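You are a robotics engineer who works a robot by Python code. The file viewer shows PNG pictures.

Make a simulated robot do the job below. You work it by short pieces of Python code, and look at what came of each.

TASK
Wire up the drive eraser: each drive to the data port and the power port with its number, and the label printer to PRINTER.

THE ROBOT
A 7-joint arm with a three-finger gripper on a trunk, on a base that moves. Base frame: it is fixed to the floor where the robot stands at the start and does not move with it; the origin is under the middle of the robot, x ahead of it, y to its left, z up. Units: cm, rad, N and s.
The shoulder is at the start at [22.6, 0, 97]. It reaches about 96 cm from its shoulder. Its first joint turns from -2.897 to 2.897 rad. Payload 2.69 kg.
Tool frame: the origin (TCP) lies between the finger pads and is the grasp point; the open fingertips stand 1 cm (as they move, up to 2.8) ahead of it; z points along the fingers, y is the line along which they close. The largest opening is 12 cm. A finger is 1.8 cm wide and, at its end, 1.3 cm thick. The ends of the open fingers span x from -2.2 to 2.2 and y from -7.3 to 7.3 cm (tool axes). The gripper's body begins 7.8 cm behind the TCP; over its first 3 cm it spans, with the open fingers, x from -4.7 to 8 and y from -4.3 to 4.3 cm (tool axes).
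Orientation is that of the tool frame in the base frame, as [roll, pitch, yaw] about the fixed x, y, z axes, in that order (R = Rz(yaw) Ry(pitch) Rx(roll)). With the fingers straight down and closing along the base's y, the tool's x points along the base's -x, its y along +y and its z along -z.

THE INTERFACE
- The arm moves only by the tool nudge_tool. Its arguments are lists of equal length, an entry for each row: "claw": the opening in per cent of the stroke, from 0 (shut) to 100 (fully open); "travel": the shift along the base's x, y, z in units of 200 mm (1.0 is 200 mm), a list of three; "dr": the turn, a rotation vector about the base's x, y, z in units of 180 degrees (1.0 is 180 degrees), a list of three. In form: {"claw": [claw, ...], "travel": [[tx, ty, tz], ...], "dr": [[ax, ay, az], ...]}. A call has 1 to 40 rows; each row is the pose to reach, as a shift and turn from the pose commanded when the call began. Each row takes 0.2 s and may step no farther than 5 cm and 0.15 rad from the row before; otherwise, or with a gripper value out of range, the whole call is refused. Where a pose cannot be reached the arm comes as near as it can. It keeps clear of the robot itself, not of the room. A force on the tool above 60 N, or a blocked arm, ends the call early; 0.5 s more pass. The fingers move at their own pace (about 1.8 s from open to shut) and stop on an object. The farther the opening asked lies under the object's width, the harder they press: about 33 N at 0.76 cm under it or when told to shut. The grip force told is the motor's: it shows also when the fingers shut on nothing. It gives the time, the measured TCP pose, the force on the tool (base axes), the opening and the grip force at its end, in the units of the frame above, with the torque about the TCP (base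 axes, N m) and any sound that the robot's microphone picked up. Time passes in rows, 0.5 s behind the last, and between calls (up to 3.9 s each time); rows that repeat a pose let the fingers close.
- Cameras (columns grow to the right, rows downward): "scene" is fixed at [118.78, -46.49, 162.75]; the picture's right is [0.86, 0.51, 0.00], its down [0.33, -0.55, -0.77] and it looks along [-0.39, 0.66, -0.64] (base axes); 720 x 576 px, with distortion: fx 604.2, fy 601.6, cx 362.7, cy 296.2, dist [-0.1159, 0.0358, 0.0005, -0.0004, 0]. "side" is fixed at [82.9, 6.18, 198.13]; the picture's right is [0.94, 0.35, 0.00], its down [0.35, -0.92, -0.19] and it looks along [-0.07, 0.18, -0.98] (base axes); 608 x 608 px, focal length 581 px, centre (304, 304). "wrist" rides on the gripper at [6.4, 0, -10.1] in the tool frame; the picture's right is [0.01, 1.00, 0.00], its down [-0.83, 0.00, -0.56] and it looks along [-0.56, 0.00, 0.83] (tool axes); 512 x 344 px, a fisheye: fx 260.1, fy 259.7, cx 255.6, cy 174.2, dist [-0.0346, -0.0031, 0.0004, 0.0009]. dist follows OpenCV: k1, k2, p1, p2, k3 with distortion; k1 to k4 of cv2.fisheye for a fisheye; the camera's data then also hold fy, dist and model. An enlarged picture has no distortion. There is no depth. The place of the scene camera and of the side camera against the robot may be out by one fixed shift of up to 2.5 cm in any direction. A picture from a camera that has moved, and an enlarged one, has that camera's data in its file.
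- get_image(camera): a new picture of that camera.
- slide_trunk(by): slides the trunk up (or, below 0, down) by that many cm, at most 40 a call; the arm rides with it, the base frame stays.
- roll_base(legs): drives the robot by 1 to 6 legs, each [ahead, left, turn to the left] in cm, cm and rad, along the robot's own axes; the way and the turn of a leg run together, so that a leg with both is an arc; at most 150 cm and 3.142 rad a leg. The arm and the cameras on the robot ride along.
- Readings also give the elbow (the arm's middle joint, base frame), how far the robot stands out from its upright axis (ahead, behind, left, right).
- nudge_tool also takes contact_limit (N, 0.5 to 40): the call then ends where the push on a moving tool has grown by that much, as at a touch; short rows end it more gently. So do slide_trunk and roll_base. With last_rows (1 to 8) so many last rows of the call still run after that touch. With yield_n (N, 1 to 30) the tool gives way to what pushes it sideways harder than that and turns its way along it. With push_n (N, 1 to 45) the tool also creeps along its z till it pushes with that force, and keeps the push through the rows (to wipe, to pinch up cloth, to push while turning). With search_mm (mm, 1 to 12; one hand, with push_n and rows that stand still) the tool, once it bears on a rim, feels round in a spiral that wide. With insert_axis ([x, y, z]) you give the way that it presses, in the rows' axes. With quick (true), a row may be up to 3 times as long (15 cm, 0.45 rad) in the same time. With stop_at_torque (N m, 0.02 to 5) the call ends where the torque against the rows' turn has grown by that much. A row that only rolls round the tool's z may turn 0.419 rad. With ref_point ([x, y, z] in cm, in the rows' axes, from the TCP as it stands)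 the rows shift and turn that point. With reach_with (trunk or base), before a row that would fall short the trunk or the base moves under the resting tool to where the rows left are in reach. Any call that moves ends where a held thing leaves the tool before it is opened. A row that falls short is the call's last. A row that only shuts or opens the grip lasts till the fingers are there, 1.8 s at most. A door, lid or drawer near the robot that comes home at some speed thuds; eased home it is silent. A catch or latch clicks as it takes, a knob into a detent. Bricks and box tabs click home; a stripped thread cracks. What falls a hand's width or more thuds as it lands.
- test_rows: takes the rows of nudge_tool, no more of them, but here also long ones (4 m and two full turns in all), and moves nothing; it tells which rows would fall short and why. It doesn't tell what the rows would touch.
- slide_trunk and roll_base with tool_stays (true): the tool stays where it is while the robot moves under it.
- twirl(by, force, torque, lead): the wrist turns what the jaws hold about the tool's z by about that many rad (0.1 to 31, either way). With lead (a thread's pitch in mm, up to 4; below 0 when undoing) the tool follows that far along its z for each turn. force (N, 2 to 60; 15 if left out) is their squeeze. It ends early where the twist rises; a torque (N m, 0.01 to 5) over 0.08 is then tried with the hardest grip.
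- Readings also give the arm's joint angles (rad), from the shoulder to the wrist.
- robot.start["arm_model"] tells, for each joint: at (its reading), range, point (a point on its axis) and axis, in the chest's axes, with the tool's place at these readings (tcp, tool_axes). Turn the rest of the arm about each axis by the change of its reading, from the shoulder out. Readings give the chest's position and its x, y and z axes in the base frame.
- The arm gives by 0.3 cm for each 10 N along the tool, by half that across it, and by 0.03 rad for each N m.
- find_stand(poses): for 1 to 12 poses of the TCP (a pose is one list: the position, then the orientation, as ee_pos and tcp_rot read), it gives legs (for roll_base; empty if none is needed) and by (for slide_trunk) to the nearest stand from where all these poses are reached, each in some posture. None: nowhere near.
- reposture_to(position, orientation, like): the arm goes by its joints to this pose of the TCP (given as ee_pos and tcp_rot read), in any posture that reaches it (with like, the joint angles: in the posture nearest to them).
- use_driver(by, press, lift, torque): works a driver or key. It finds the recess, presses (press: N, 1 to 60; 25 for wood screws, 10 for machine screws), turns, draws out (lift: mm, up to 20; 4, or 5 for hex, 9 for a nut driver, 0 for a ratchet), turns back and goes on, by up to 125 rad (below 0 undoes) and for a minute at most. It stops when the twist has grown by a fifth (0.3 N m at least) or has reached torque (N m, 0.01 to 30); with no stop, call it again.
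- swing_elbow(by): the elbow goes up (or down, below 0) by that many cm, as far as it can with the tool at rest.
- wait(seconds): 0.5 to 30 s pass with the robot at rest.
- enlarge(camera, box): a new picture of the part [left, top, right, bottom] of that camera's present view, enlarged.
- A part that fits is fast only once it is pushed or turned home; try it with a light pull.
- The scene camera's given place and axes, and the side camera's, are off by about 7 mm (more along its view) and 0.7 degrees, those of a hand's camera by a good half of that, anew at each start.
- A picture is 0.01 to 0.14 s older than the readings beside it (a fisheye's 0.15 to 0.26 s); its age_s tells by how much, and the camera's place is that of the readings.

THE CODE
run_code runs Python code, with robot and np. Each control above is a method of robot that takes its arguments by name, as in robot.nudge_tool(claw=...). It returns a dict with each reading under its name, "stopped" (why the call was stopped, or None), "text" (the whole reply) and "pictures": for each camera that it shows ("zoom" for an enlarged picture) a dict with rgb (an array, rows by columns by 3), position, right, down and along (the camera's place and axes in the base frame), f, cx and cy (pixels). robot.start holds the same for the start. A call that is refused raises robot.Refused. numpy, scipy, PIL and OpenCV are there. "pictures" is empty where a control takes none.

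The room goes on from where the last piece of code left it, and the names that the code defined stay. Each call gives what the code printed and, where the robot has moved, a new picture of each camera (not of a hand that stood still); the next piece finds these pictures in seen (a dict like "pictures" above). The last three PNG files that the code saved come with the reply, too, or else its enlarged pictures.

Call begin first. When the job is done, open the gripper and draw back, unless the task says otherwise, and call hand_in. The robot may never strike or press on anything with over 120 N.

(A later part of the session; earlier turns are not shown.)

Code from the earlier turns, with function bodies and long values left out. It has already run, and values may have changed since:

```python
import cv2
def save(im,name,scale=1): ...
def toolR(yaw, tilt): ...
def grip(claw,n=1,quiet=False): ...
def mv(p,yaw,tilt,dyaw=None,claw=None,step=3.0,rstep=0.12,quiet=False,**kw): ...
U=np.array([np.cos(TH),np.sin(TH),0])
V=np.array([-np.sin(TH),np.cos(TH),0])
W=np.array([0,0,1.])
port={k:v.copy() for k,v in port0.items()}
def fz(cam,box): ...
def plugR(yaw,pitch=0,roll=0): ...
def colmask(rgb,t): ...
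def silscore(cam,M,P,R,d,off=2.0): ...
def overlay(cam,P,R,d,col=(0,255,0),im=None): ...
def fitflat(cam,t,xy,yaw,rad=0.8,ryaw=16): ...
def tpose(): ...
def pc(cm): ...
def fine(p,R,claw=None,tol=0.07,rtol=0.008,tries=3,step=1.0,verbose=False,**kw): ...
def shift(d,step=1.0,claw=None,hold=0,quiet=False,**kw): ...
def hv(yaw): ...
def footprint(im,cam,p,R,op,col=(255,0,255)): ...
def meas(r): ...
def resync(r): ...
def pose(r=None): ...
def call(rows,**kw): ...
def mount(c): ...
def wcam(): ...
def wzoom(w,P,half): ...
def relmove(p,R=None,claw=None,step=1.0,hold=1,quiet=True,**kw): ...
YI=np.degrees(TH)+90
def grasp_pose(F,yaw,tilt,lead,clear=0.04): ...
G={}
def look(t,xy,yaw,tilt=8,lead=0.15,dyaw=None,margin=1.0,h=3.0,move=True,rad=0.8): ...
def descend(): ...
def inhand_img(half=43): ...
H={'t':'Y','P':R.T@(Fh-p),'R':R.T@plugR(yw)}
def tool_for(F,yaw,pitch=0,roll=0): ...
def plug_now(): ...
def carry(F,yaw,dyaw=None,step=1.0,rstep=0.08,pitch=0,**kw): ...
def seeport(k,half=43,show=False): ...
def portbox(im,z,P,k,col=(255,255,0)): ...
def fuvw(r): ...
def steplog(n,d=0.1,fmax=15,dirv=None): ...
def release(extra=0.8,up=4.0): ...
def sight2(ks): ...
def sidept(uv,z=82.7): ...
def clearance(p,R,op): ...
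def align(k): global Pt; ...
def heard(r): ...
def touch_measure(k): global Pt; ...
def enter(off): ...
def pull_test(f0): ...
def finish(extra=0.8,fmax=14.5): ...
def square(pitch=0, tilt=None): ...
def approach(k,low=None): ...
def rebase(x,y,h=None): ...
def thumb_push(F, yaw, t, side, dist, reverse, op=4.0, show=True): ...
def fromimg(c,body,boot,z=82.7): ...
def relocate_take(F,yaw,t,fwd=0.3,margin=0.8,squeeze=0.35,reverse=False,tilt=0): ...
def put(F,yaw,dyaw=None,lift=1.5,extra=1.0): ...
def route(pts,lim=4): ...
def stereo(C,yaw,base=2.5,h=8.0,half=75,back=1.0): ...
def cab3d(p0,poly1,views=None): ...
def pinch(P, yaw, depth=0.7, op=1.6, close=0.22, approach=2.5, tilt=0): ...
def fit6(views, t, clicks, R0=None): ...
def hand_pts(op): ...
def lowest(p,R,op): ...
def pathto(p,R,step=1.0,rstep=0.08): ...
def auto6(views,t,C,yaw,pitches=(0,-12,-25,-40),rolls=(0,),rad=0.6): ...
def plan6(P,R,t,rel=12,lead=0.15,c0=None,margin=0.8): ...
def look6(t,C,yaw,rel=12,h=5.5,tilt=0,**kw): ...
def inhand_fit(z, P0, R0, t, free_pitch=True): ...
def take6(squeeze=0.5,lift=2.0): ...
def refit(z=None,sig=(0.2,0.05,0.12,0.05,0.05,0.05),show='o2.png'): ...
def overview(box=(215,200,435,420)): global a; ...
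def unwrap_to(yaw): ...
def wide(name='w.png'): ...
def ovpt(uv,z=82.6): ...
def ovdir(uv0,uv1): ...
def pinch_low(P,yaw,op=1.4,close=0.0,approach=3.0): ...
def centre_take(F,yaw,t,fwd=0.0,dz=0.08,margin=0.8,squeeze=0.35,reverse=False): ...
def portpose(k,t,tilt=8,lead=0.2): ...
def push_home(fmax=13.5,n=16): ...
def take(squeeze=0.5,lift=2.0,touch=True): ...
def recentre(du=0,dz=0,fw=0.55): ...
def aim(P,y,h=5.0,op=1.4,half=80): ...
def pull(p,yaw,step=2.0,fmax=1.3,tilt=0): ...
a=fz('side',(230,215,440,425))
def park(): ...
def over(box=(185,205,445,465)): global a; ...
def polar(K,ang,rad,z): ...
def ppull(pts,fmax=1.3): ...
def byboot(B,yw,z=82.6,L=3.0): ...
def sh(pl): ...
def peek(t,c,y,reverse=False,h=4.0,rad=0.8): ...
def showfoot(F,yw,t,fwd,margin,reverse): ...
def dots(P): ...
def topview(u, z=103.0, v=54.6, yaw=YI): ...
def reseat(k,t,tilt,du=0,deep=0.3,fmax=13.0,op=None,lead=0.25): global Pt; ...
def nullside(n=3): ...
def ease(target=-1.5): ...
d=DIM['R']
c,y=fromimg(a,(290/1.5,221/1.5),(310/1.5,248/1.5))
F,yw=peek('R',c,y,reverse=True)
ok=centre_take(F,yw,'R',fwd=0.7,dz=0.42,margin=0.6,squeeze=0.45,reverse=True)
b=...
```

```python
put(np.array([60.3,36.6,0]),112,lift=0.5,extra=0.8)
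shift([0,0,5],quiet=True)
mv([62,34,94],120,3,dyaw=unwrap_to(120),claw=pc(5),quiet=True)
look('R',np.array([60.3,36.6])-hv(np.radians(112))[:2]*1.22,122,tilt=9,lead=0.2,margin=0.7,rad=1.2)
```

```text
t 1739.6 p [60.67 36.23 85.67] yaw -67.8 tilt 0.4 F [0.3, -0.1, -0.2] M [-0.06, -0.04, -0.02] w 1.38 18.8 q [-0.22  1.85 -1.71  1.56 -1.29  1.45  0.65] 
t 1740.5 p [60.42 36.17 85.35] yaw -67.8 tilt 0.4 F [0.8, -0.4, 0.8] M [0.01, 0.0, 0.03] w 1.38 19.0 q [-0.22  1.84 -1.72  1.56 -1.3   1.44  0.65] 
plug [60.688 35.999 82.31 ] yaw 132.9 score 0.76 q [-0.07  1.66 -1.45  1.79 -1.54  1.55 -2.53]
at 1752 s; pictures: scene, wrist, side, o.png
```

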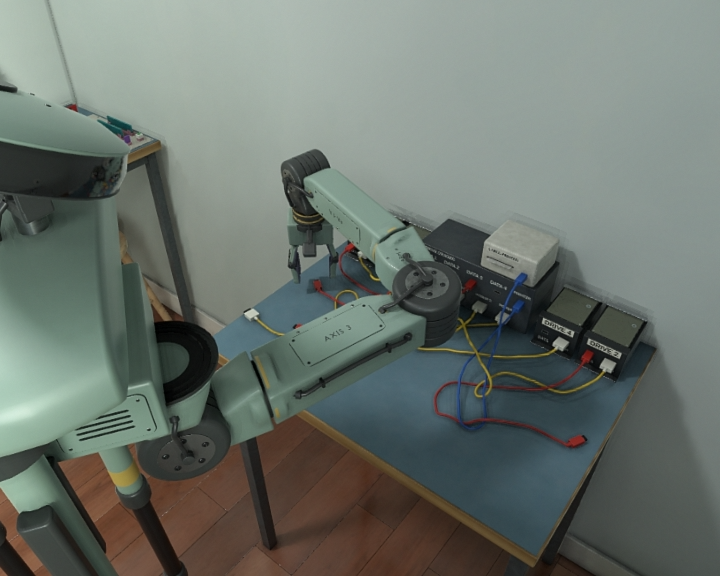

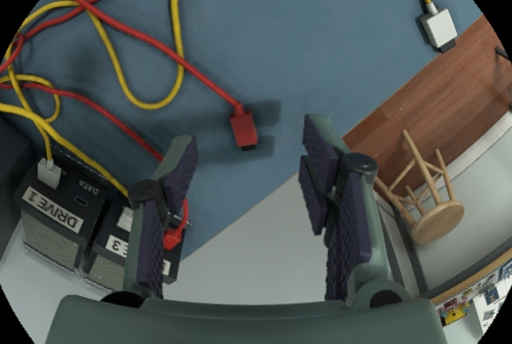

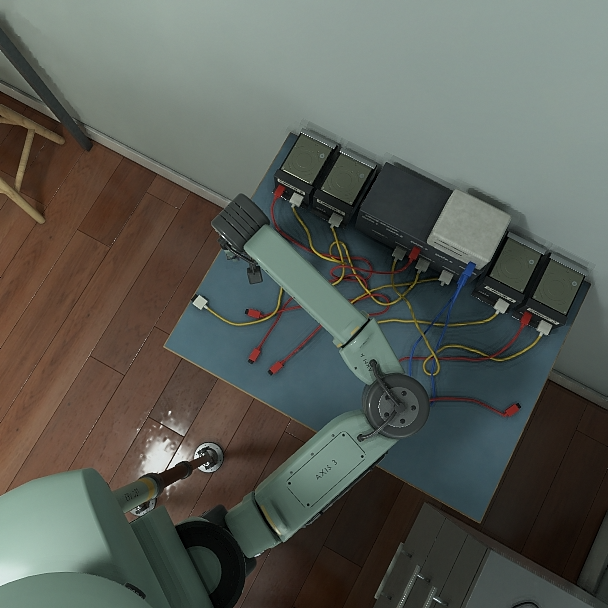

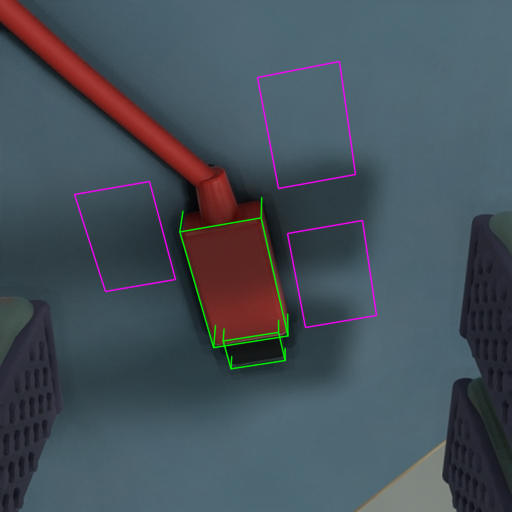

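```python
p,R=grasp_pose(G['F'],G['yaw'],6,0.25)
G.update(p=p,R=R,tilt=6,op=d['w']+0.7)
ok=take(touch=True,lift=2.0);print(ok);square(0)
p,R=tool_for(port['D4'],np.radians(YI));clearance(p,R,1.4)
```

```text
second look [0.02  0.011 0.   ] 0.8 0.75
t 1756.7 p [62.42 34.06 85.43] yaw 132.9 tilt 6.1 F [0.9, 0.1, -0.1] M [-0.01, 0.01, -0.02] w 2.03 0.0 q [-0.06  1.62 -1.49  1.76 -1.54  1.54 -2.76] 
touch-down 3 dz -0.01 [-1.4, 1.3, 1.6]
t 1762.1 p [62.51 34.   85.12] yaw 132.8 tilt 6.2 F [-0.35, 0.06, 0.73] M [-0.02, 0.0, 0.02] w 1.45 19.4 q [-0.06  1.62 -1.49  1.77 -1.55  1.54 -2.76] 
in hand [-2.512 -0.116  3.065] yaw off -2.5 score 0.77
t 1763.4 p [62.59 33.88 86.98] yaw 132.8 tilt 6.2 F [0.3, 1.0, 0.1] M [-0.01, 0.01, 0.02] w 1.45 19.3 q [-0.06  1.64 -1.46  1.76 -1.52  1.56 -2.76] 
True
   palm nearest panel [ 94.311  55.928 100.16 ] gap 0.77
   block nearest panel [ 92.111  57.613 101.343] gap -0.91
   knuckle nearest panel [87.111 55.903 95.13 ] gap 0.80
   cam nearest panel [87.911 48.071 99.334] gap 8.63
   tip nearest panel [87.911 56.36  89.346] gap 0.34
at 1763 s; pictures: scene, wrist, side, o.png
```

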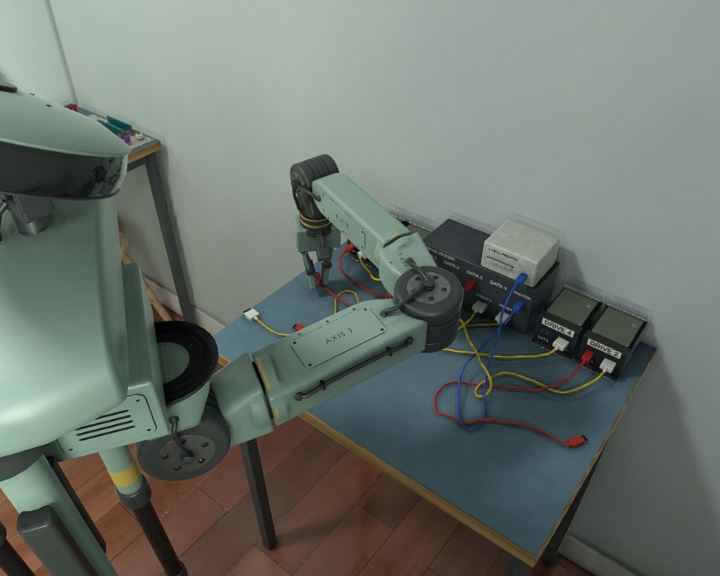

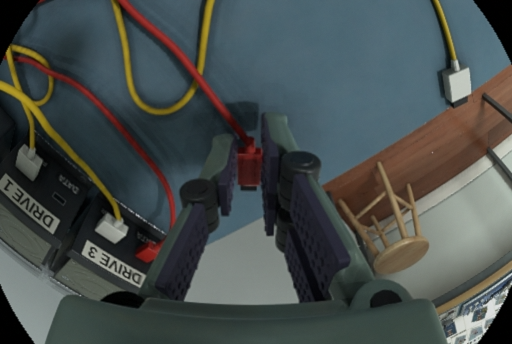

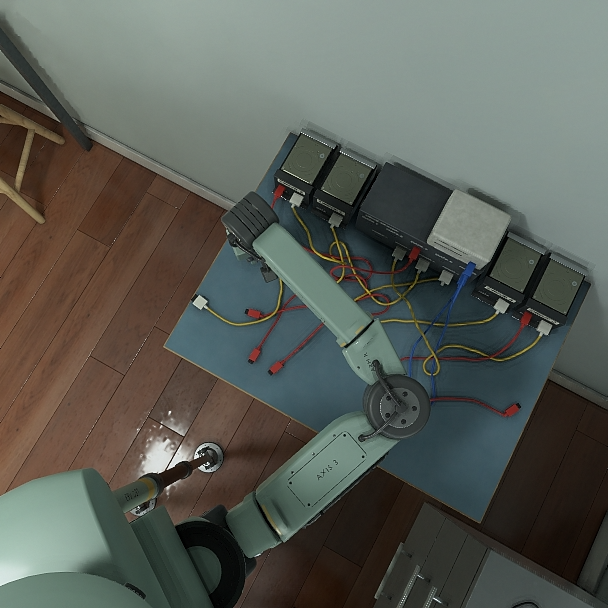

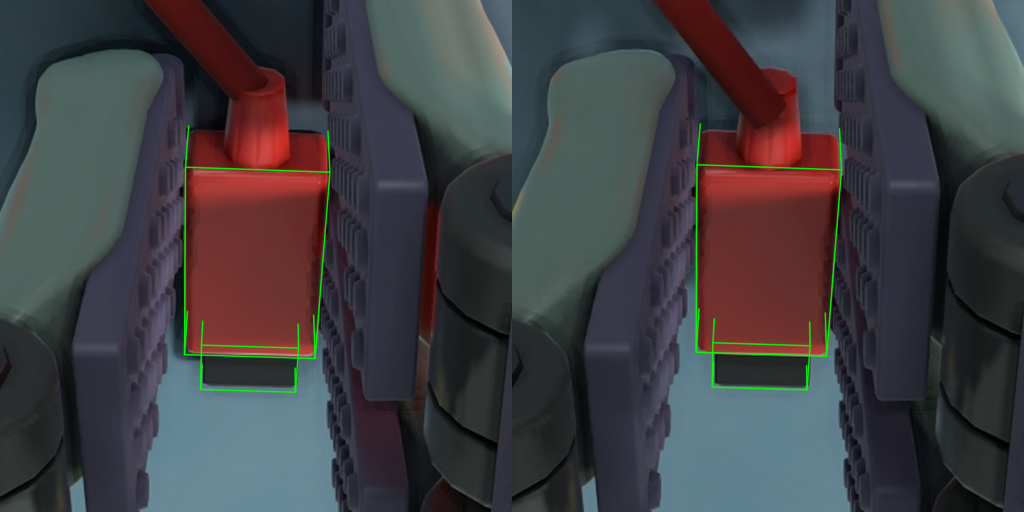

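```python
H['R']=toolR(0,np.radians(6)).T@plugR(np.radians(-1.8),0)
ok=ppull([([63,35,90],120),([68,33,96],110),([76,32.5,100],95),([85,33,101],85),([92,35,97],YI),([95.5,37.5,92.5],YI)],fmax=1.2);print(ok)
save(np.hstack([wzoom(wcam(),np.array([88,33,84]),120)['rgb'],inhand_img()['rgb']]),'o.png',1.3)
```

```text
[63.  35.2 90.1] [ 0.07  0.08 -0.43]
   [67.8 32.9 96. ] [-0.05 -0.08 -0.38]
   [76.2 32.4 99.8] [-0.08  0.06  0.05]
   [ 85.   32.9 101.1] [ 0.2   0.12 -0.15]
   [92.  35.2 97. ] [-0.04  0.05  0.03]
   [95.5 37.4 92.4] [-0.17 -0.06 -0.02]
True
at 1791 s; pictures: scene, wrist, side, o.png
```

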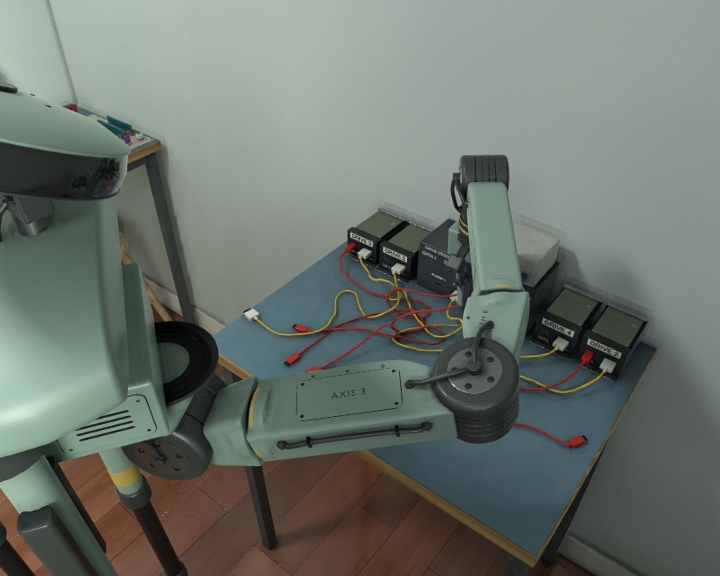

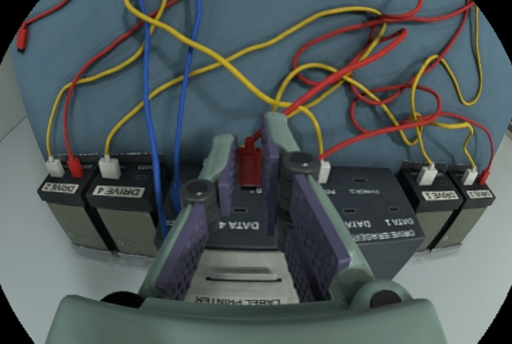

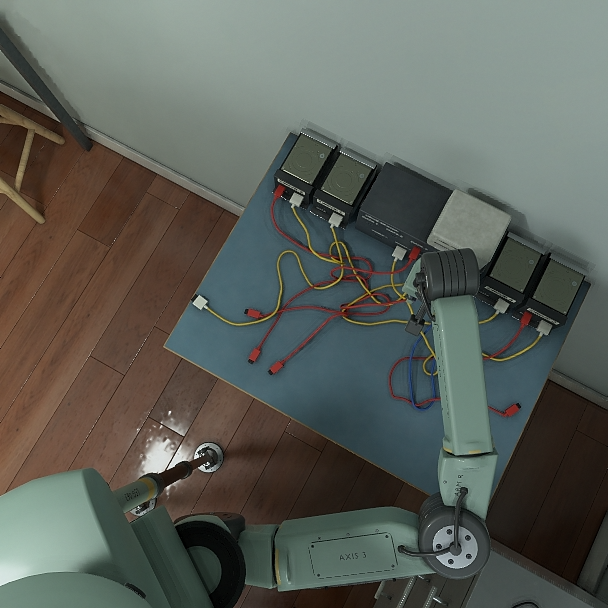

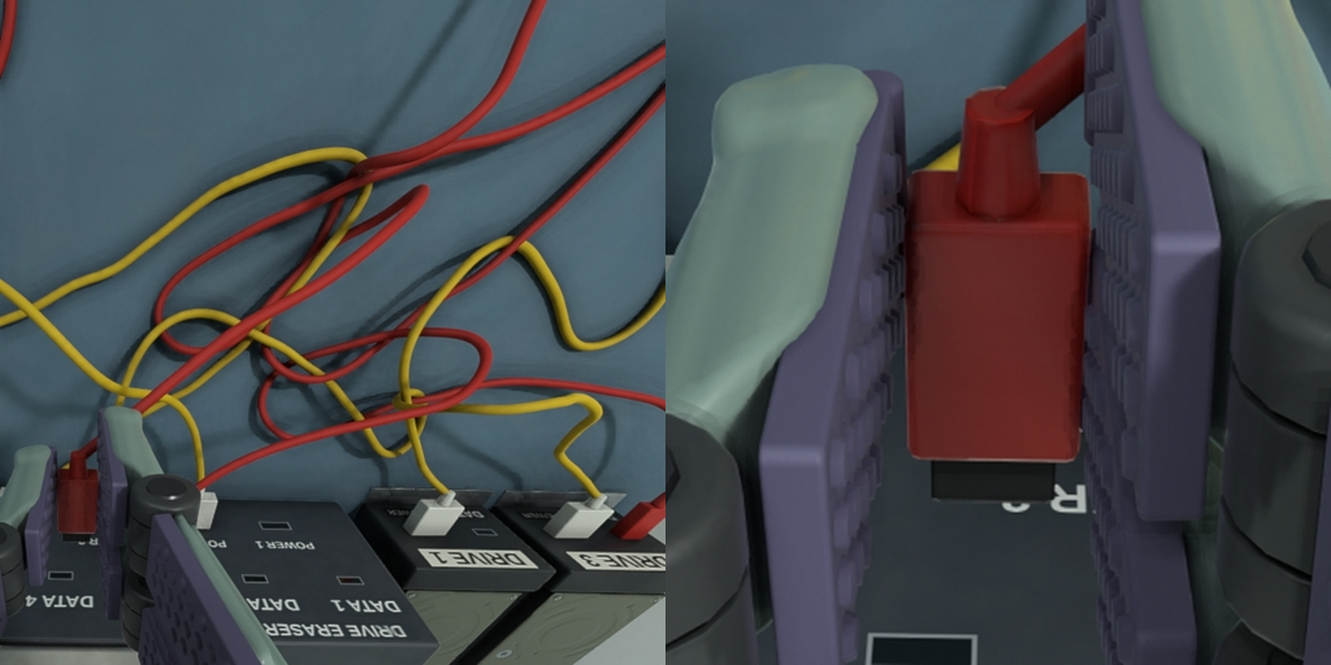

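```python
P0=H['P'].copy();refit(sig=(0.1,0.05,0.03,0.05,0.01,0.01),show=None)
k='D4'
ok=ppull([(port[k]-V*4.0+W*1.0,YI),(port[k]-V*2.8,YI)],fmax=1.2)
if ok:print(approach(k))
```

```text
refit [-2.526 -0.09   3.067] moved [-0.013  0.025  0.002] ypr [ 0.15  -0.106 -0.017] score 0.73
   [96.4 39.6 90.2] [ 0.15 -0.12 -0.06]
   [96.7 40.6 89.2] [0.14 0.2  0.14]
port D4 seen at [90.111 56.699 89.08 ] diff [ 0.084  0.    -0.035] score 0.87 (1.04, 1)
t 1799.1 p [96.7  40.17 91.41] yaw 83.7 tilt 5.9 F [0.3, -2.3, -0.3] M [-0.01, 0.03, -0.03] w 1.45 19.7 q [ 0.35  1.71 -1.44  1.4  -1.51  1.63 -2.67] STOP: stopped in row 8: the force on the tool changed by as much as was asked; the commanded pose now lies on the row's line, as far along as the tool got
touch: tip [90.168 56.772 88.603] port-tip [-0.024 -0.     0.609] port-stored [0.118 0.074 0.097] score 0.87 F [-0.17  -0.367  0.12 ]
t 1803.4 p [96.72 40.32 91.94] yaw 83.7 tilt 5.9 F [-0.6, -0.7, -0.2] M [-0.03, 0.02, 0.0] w 1.45 19.5 q [ 0.35  1.72 -1.44  1.39 -1.5   1.63 -2.68] STOP: stopped in row 6: the force on the tool changed by as much as was asked; the commanded pose now lies on the row's line, as far along as the tool got
gap [ 0.021 -0.493 -0.075] F [-0.976  0.549 -0.52 ]
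True
at 1804 s; pictures: scene, wrist, side, o.png
```

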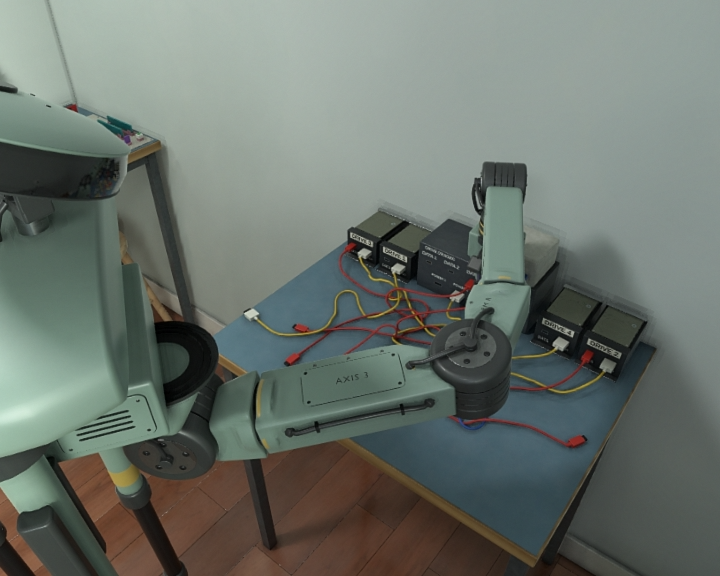

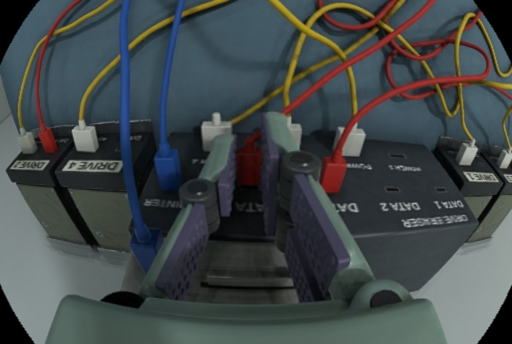

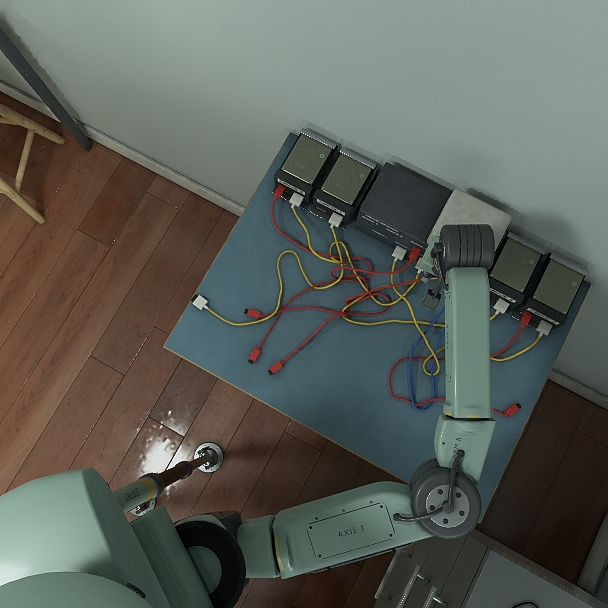

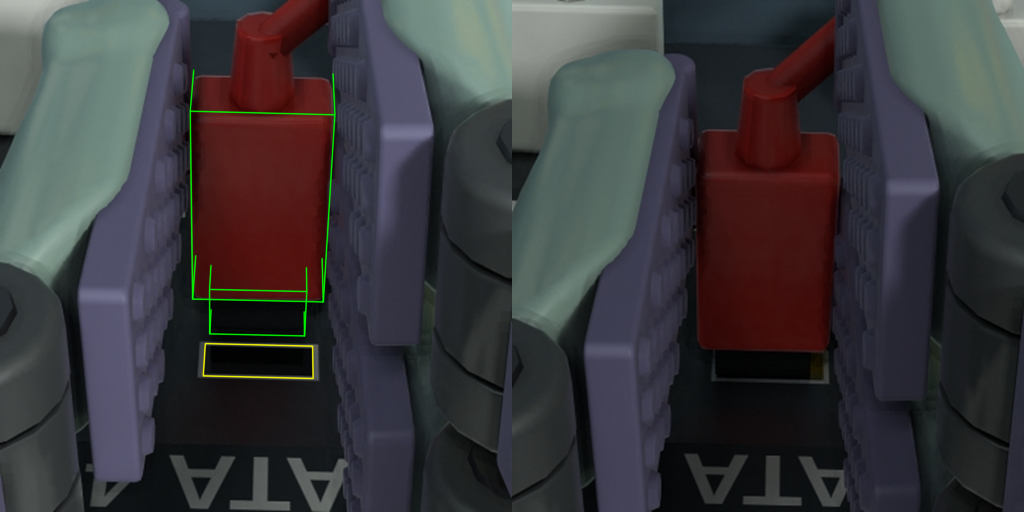

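```python
shift(-U*0.06,hold=2,quiet=True)
print(finish(extra=0.5,fmax=14))
```

```text
0 gap [-0.007 -0.473 -0.062] F [ 0.407 -4.528  0.94 ] 1.45 18.8 []
  1 gap [-0.144 -0.434 -0.115] F [ 1.178 -5.691 -0.03 ] 1.45 19.1 []
  2 gap [-0.134 -0.303 -0.137] F [ 0.843 -7.829 -0.07 ] 1.45 19.5 []
  3 gap [-0.199 -0.283 -0.2  ] F [-0.267 -9.834  0.09 ] 1.45 19.8 []
  4 gap [-0.187  0.071 -0.209] F [-0.038 -9.741 -0.4  ] 1.45 19.1 []
  5 gap [-0.133  0.118 -0.059] F [ 0.526 -9.015 -1.09 ] 1.45 19.0 ['heard: snap']
  6 gap [-0.14   0.132 -0.057] F [ -0.594 -11.738  -0.22 ] 1.45 19.8 []
  7 gap [-0.121  0.336  0.014] F [  0.117 -15.344  -0.84 ] 1.45 19.6 []
pull [ 1.842  3.26  -0.28 ] gap [-0.064  0.304 -0.073] []
t 1816.0 p [96.52 40.11 96.04] yaw 83.8 tilt 6.0 F [0.9, 0.1, 0.4] M [0.02, -0.02, -0.02] w 1.9 0.1 q [ 0.34  1.77 -1.4   1.36 -1.46  1.69 -2.69] 
True
at 1816 s; pictures: scene, wrist, side, o.png
```

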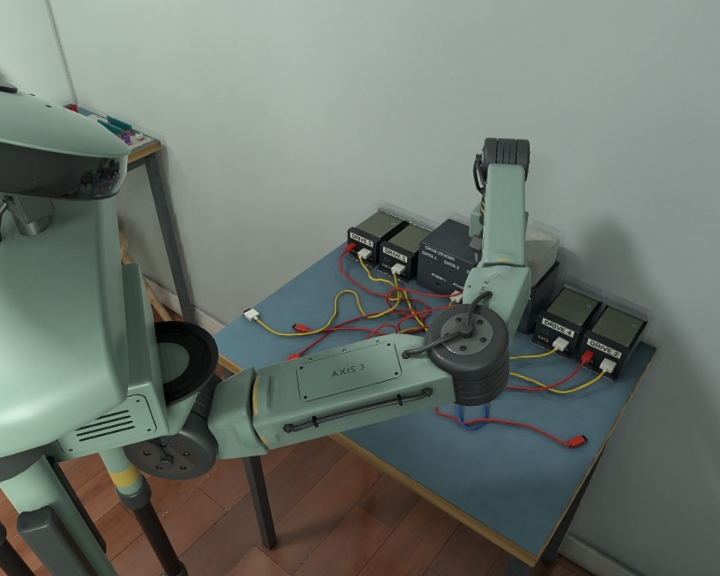

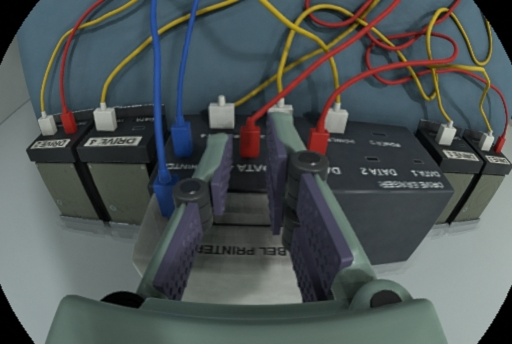

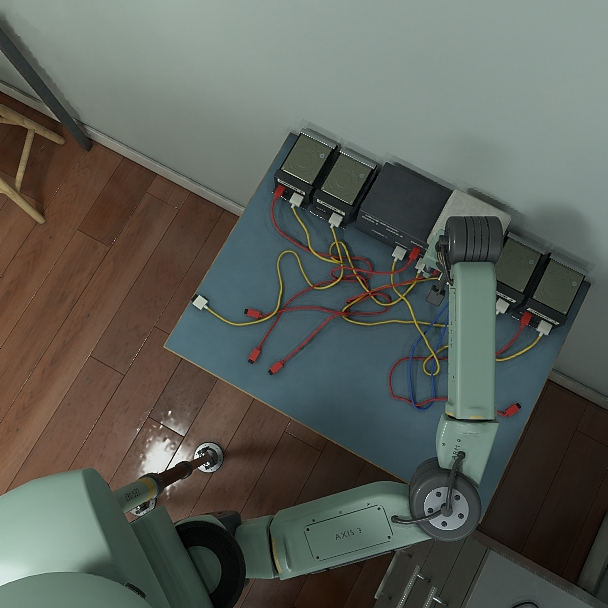

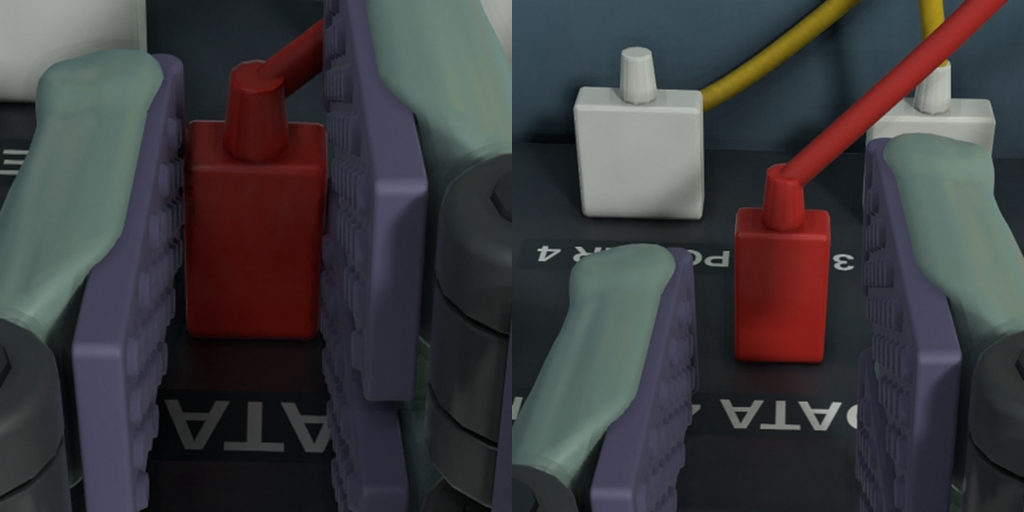

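```python
shift(-V*5+W*4,quiet=True);over()
b=fz('side',(300,240,440,360));save(b['rgb'],'b.png',1.4)
```

```text
at 1821 s; pictures: scene, wrist, side, ov.png, b.png
```

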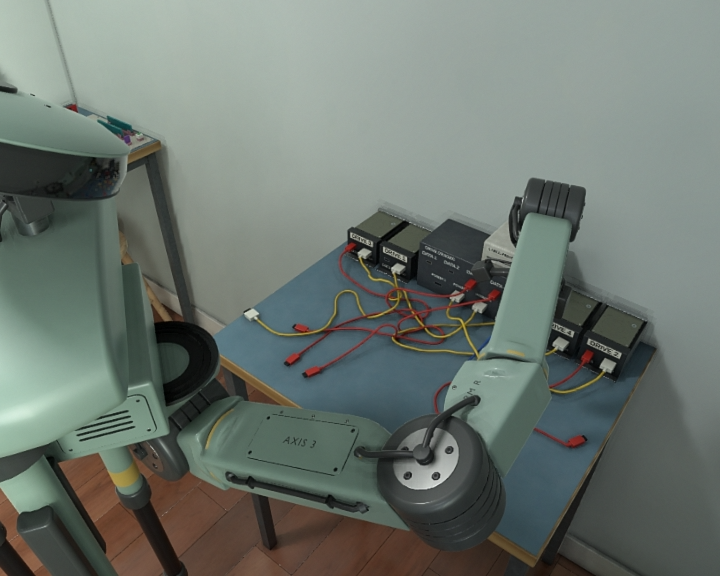

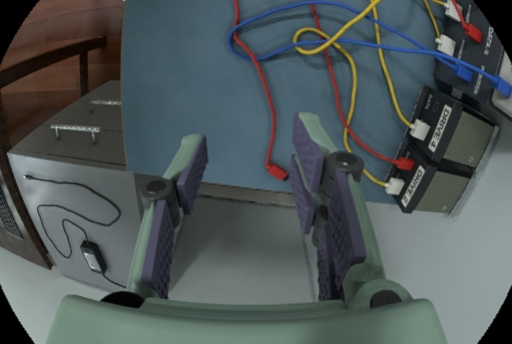

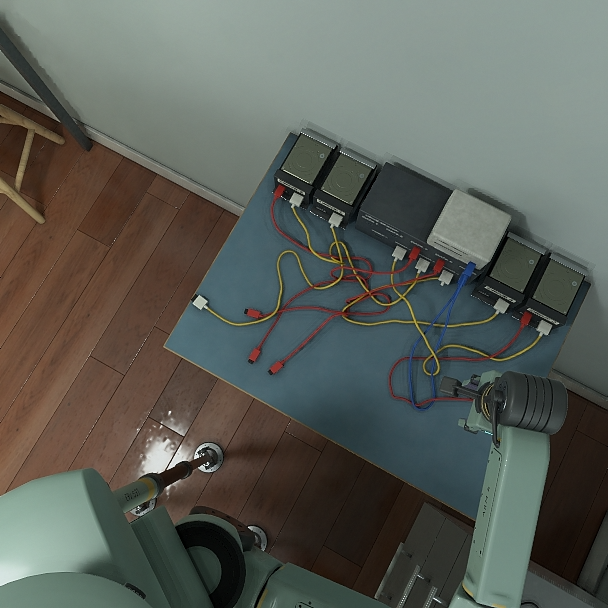

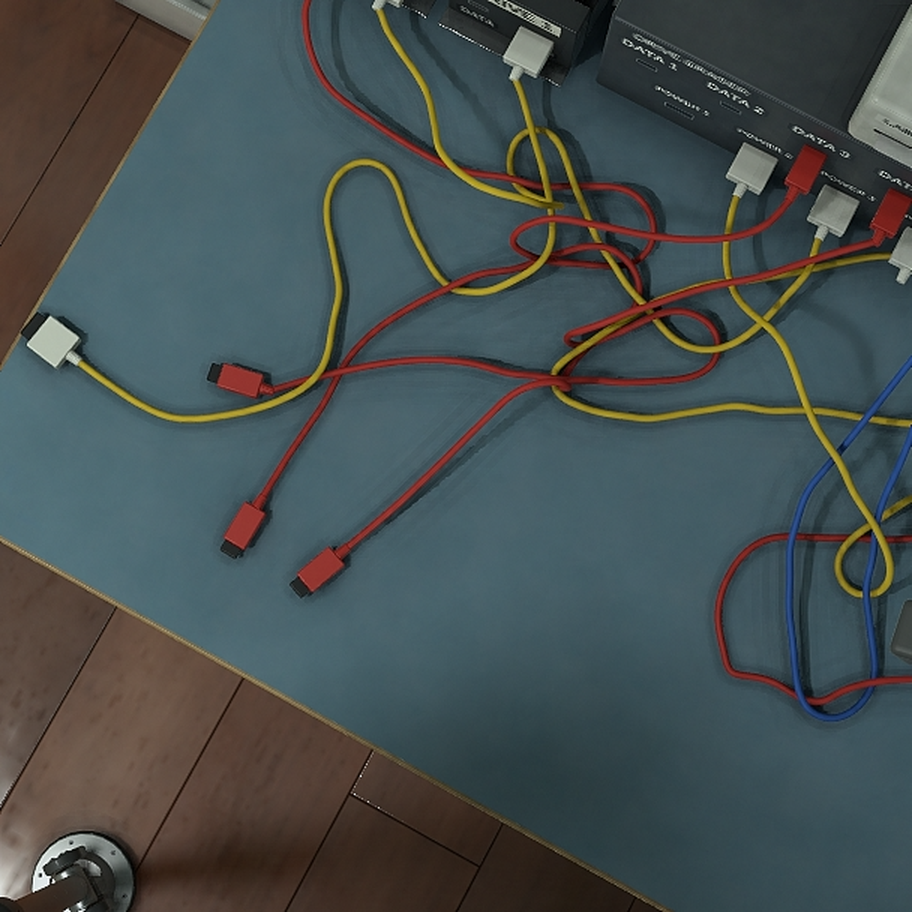

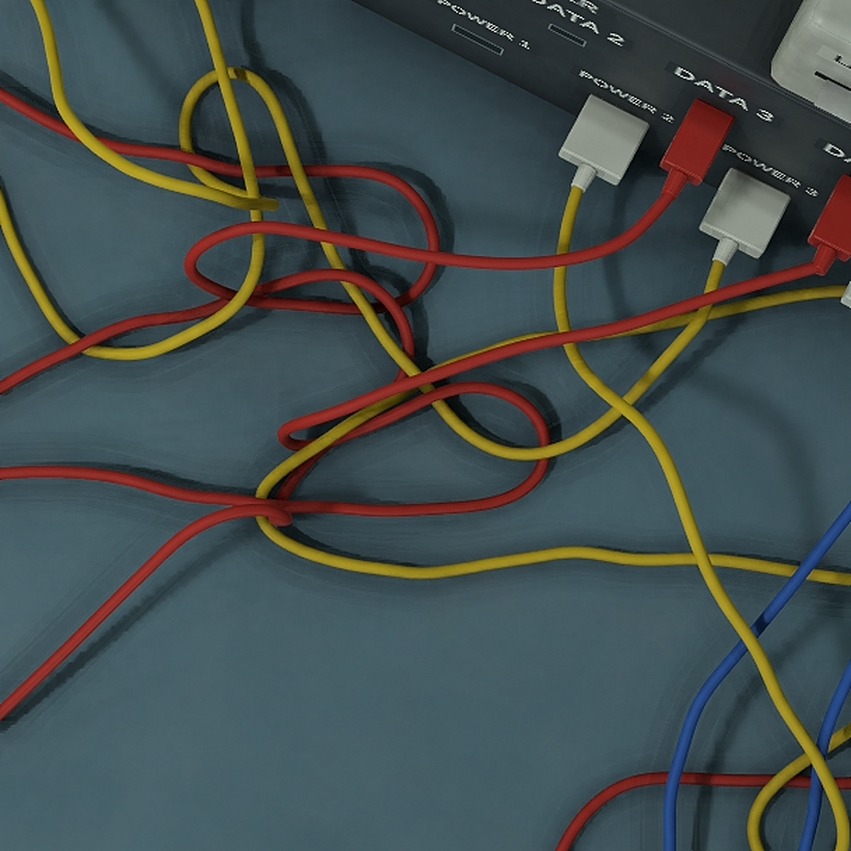

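```python
c,y=fromimg(a,(53/1.5,341/1.5),(80/1.5,361/1.5));print(c,y)
mv([80,18,101],0,0,quiet=True)
F,yw=peek('Y',c,y,reverse=True)
showfoot(F,yw,'Y',0.0,0.9,True)
```

```text
[55.393 20.59  82.7  ] 164.0605585101768
plug [54.408 20.905 82.38 ] 163.2 0.68 [-0.18  1.88 -1.53  2.01 -1.27  1.47  0.19]
at 1827 s; pictures: scene, wrist, side, o.png
```

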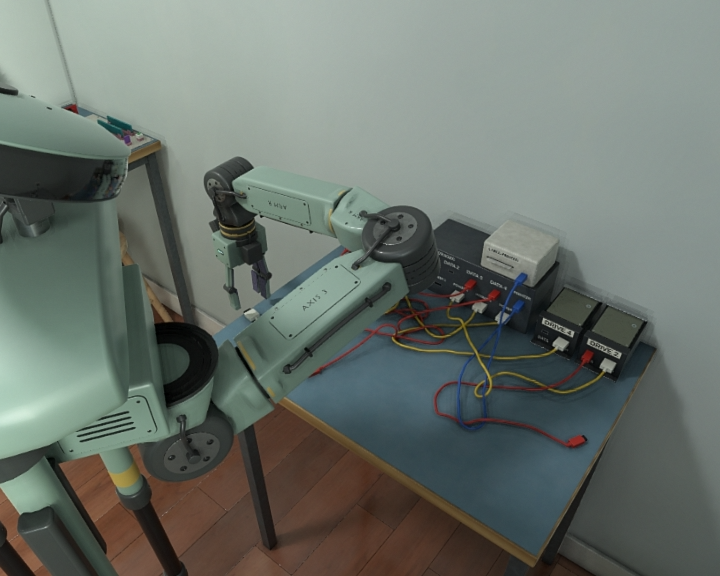

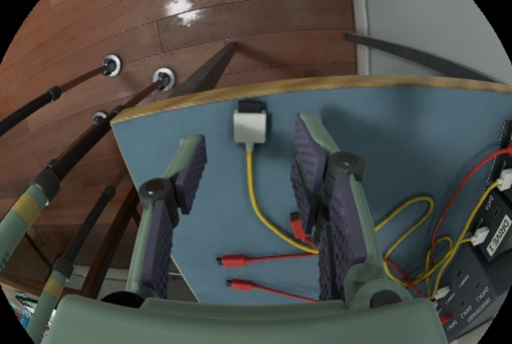

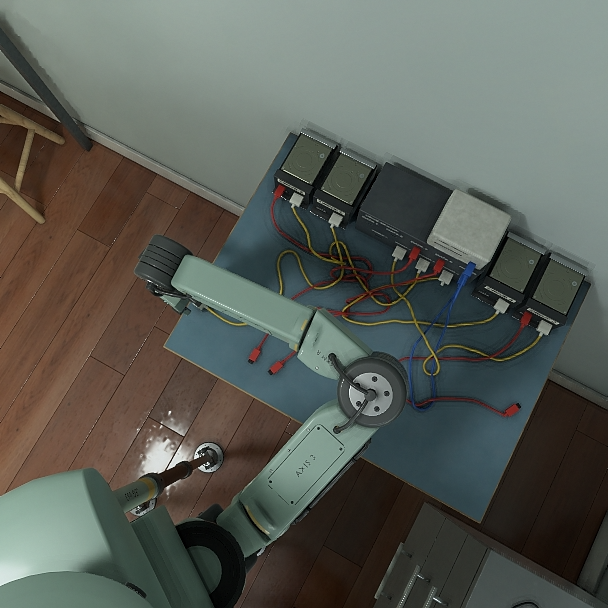

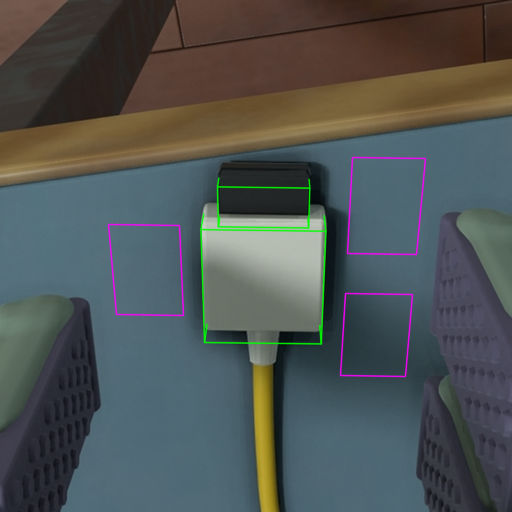

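```python
ok=centre_take(F,yw,'Y',fwd=0.0,dz=0.08,margin=0.9,squeeze=0.45,reverse=True);print(ok)
if ok:
    shift([0,0,2],quiet=True)
    print(ppull([([55.5,23,89],160),([56.5,29,92],140),([58,36,90],115),([59,41,85],95)],fmax=1.0))
    b=fz('side',(185,205,385,385));save(b['rgb'],'b.png',1.2)
```

```text
t 1831.0 p [55.42 20.45 84.98] yaw -16.6 tilt 0.2 F [0.6, -0.6, 1.2] M [-0.04, -0.01, 0.02] w 3.07 0.0 q [-0.18  1.84 -1.6   2.05 -1.34  1.42  0.22] 
t 1833.0 p [55.43 20.44 84.98] yaw -16.6 tilt 0.2 F [0.02, 0.17, -0.06] M [-0.01, 0.03, 0.01] w 2.21 15.5 q [-0.18  1.84 -1.6   2.05 -1.34  1.42  0.22] 
True
   [55.5 23.  89. ] [ 0.09 -0.3  -0.22]
   [56.6 28.9 91.9] [ 0.01  0.13 -0.06]
   [57.9 36.  89.9] [-0.12 -0.07 -0.15]
   [58.9 40.9 85.1] [-0.33  0.03 -0.15]
True
at 1850 s; pictures: scene, wrist, side, b.png
```

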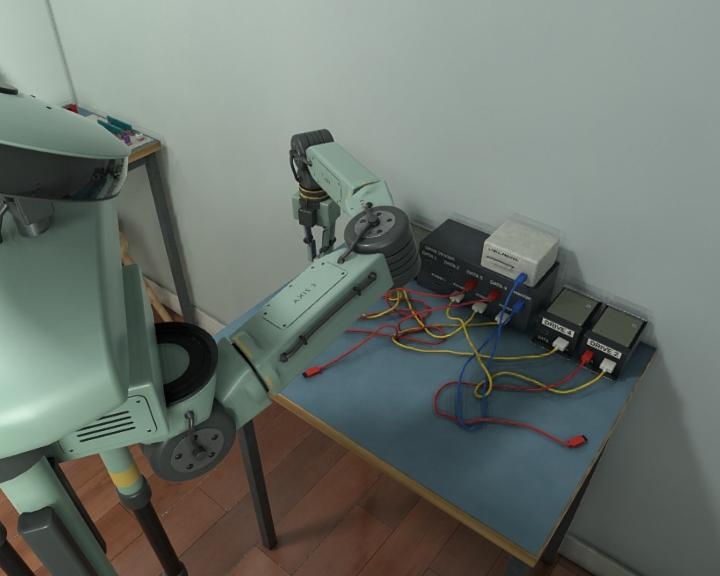

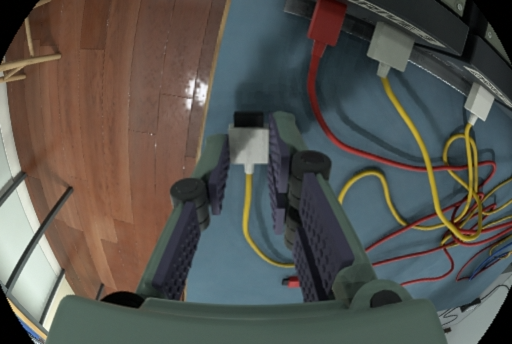

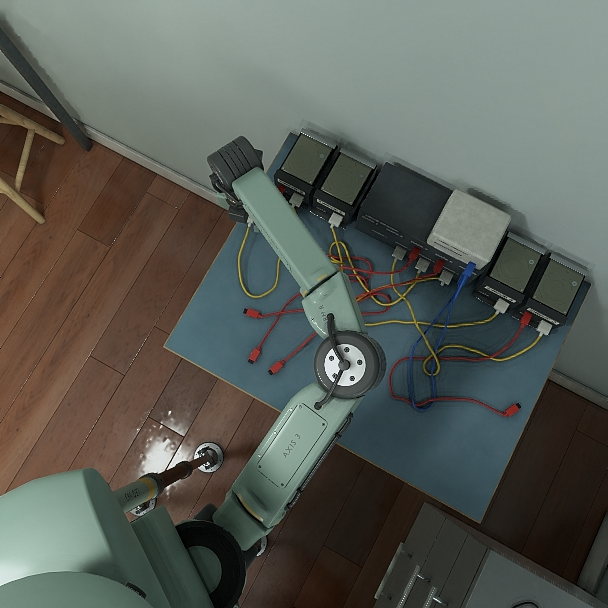

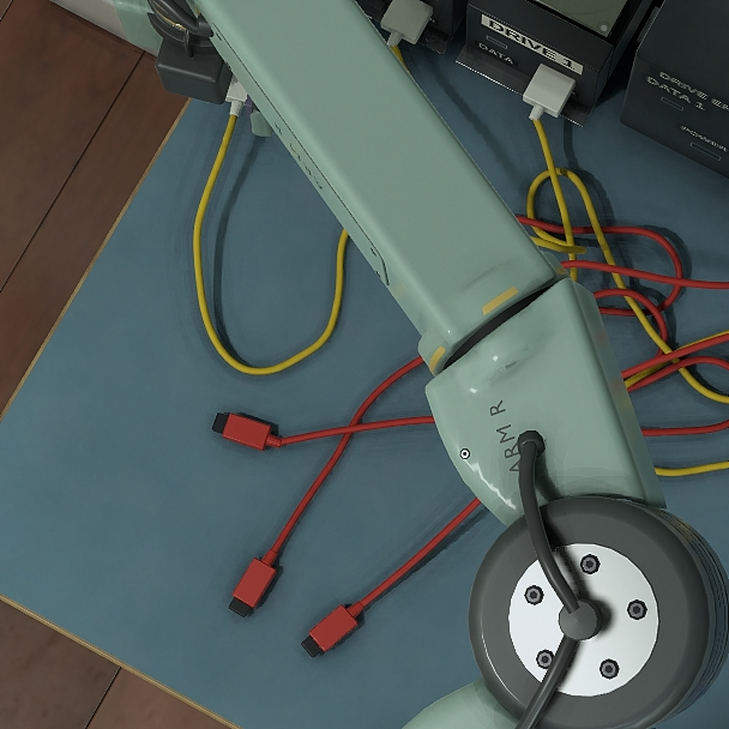

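```python
F_=np.array([59.0,40.6,82.38])
carry(F_+[0,0,1.0],92,step=0.5,contact_limit=4)
p,R=tool_for(F_,np.radians(92));relmove(p+[0,0,0.03],R,step=0.3,contact_limit=4,quiet=False)
grip(pc(3.0),3,True);shift([0,0,8],quiet=True)
c,y=fromimg(a,(241/1.5,380/1.5),(272/1.5,390/1.5));print(c,y)
mv([c[0]+2,c[1],95],y,3,dyaw=unwrap_to(y),claw=pc(5),quiet=True)
look('R',c,y,tilt=4,lead=0.15,margin=0.7)
```

```text
t 1851.6 p [59.06 39.52 85.94] yaw -87.9 tilt 0.0 F [0.5, -0.8, -0.4] M [0.02, -0.02, -0.01] w 2.21 15.8 q [-0.3   1.81 -1.71  1.4  -1.31  1.48  0.94] 
t 1852.9 p [58.93 39.62 85.13] yaw -87.9 tilt 0.0 F [0.1, 0.1, 0.5] M [0.02, 0.0, 0.0] w 2.21 15.5 q [-0.31  1.8  -1.72  1.4  -1.32  1.47  0.94] 
[66.213 22.231 82.7  ] -177.58255461410133
plug [64.673 22.333 82.31 ] yaw -178.0 score 0.78 q [ 0.22  1.88 -1.52  2.13 -1.25  1.39  2.72]
at 1861 s; pictures: scene, wrist, side, o.png
```

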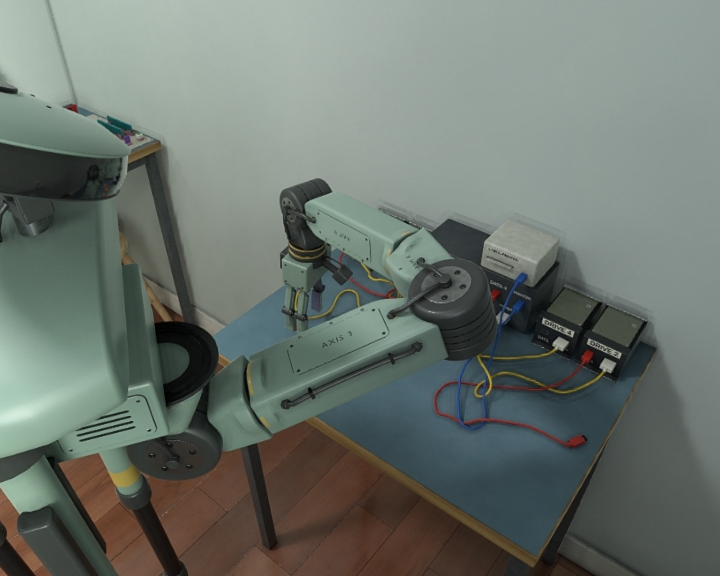

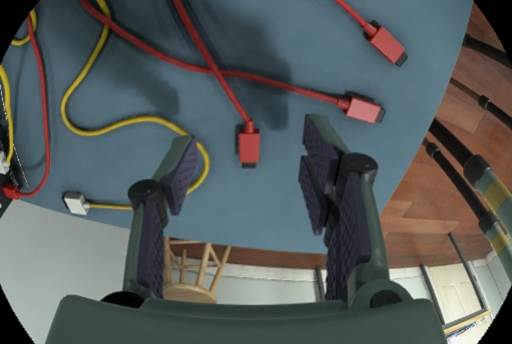

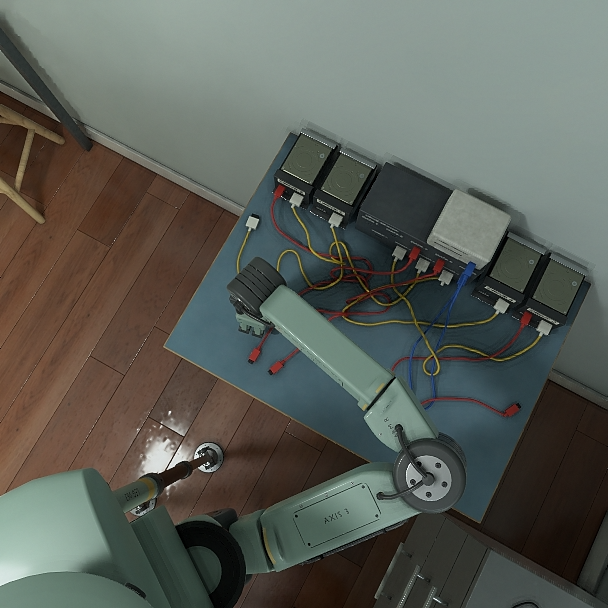

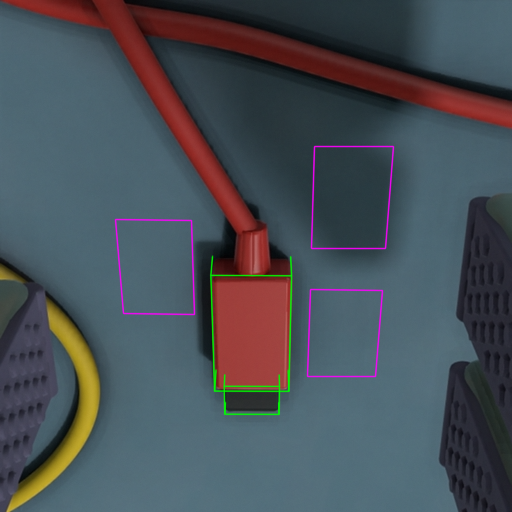

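```python
va=fz('side',(380,245,540,425));vb=fz('scene',(420,265,600,445))
def ticks(z):
    im=z['rgb'].copy()
    for t in range(0,max(im.shape[:2]),50):
        cv2.line(im,(t,0),(t,8),(255,255,255));cv2.line(im,(0,t),(8,t),(255,255,255))
    return im
print(va['rgb'].shape,vb['rgb'].shape)
save(ticks(va),'a.png');save(ticks(vb),'b.png')
```

```text
(608, 608, 3) (579, 720, 3)
at 1861 s; pictures: a.png, b.png
```

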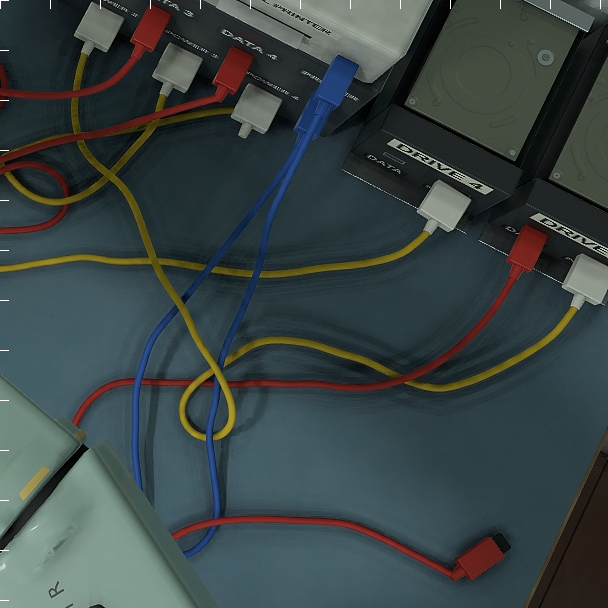

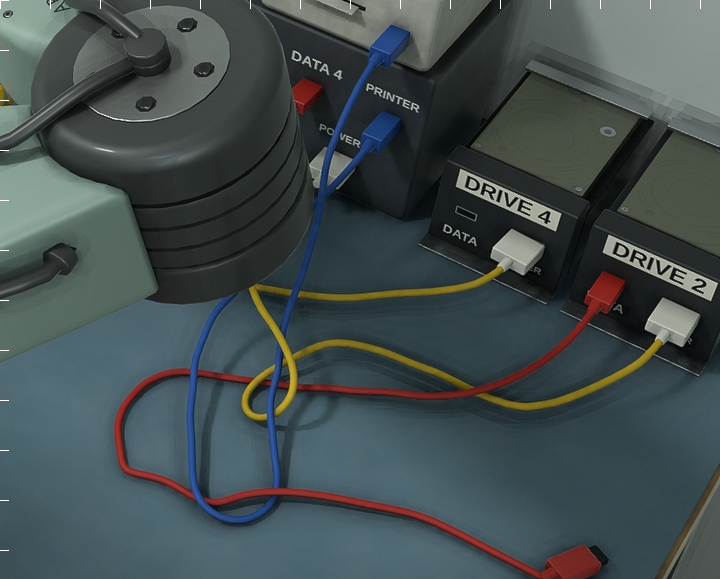

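```python
LPs=[(372,65),(345,110),(330,160),(320,210),(305,265),(285,325),(274,385),(272,440),(277,490)]
for q in[(320,115),(298,160),(272,215),(260,260),(245,305),(225,350),(214,410)]:
    print('LP',q,cab3d(q,LPs,views=(va,vb)))
Y4s=[(252,288),(270,320),(290,352),(296,385),(280,412),(255,417)]
for q in[(160,275),(190,320),(220,370),(232,415)]:
    print('Y4',q,cab3d(q,Y4s,views=(va,vb)))
PRs=[(365,150),(335,185),(300,225),(265,265),(235,297),(205,325),(193,380),(191,440)]
for q in[(280,170),(240,230),(200,285),(155,335),(137,400)]:
    print('PR',q,cab3d(q,PRs,views=(va,vb)))
```

```text
LP (320, 115) [101.087  39.474  95.327]
LP (298, 160) [100.875  36.959  94.583]
LP (272, 215) [100.943  34.321  92.04 ]
LP (260, 260) [101.418  32.18   90.238]
LP (245, 305) [101.735  29.916  88.413]
LP (225, 350) [101.873  27.573  86.185]
LP (214, 410) [102.562  24.336  84.945]
Y4 (160, 275) [99.547 34.173 69.434]
Y4 (190, 320) [99.537 28.57  85.869]
Y4 (220, 370) [102.989  27.45   80.529]
Y4 (232, 415) [103.643  24.453  84.765]
PR (280, 170) [101.251  37.936  88.426]
PR (240, 230) [100.348  34.11   87.484]
PR (200, 285) [99.382 30.594 86.259]
PR (155, 335) [98.105 27.273 84.763]
PR (137, 400) [98.363 23.437 84.332]
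at 1861 s; pictures: none, as the robot has not moved
```

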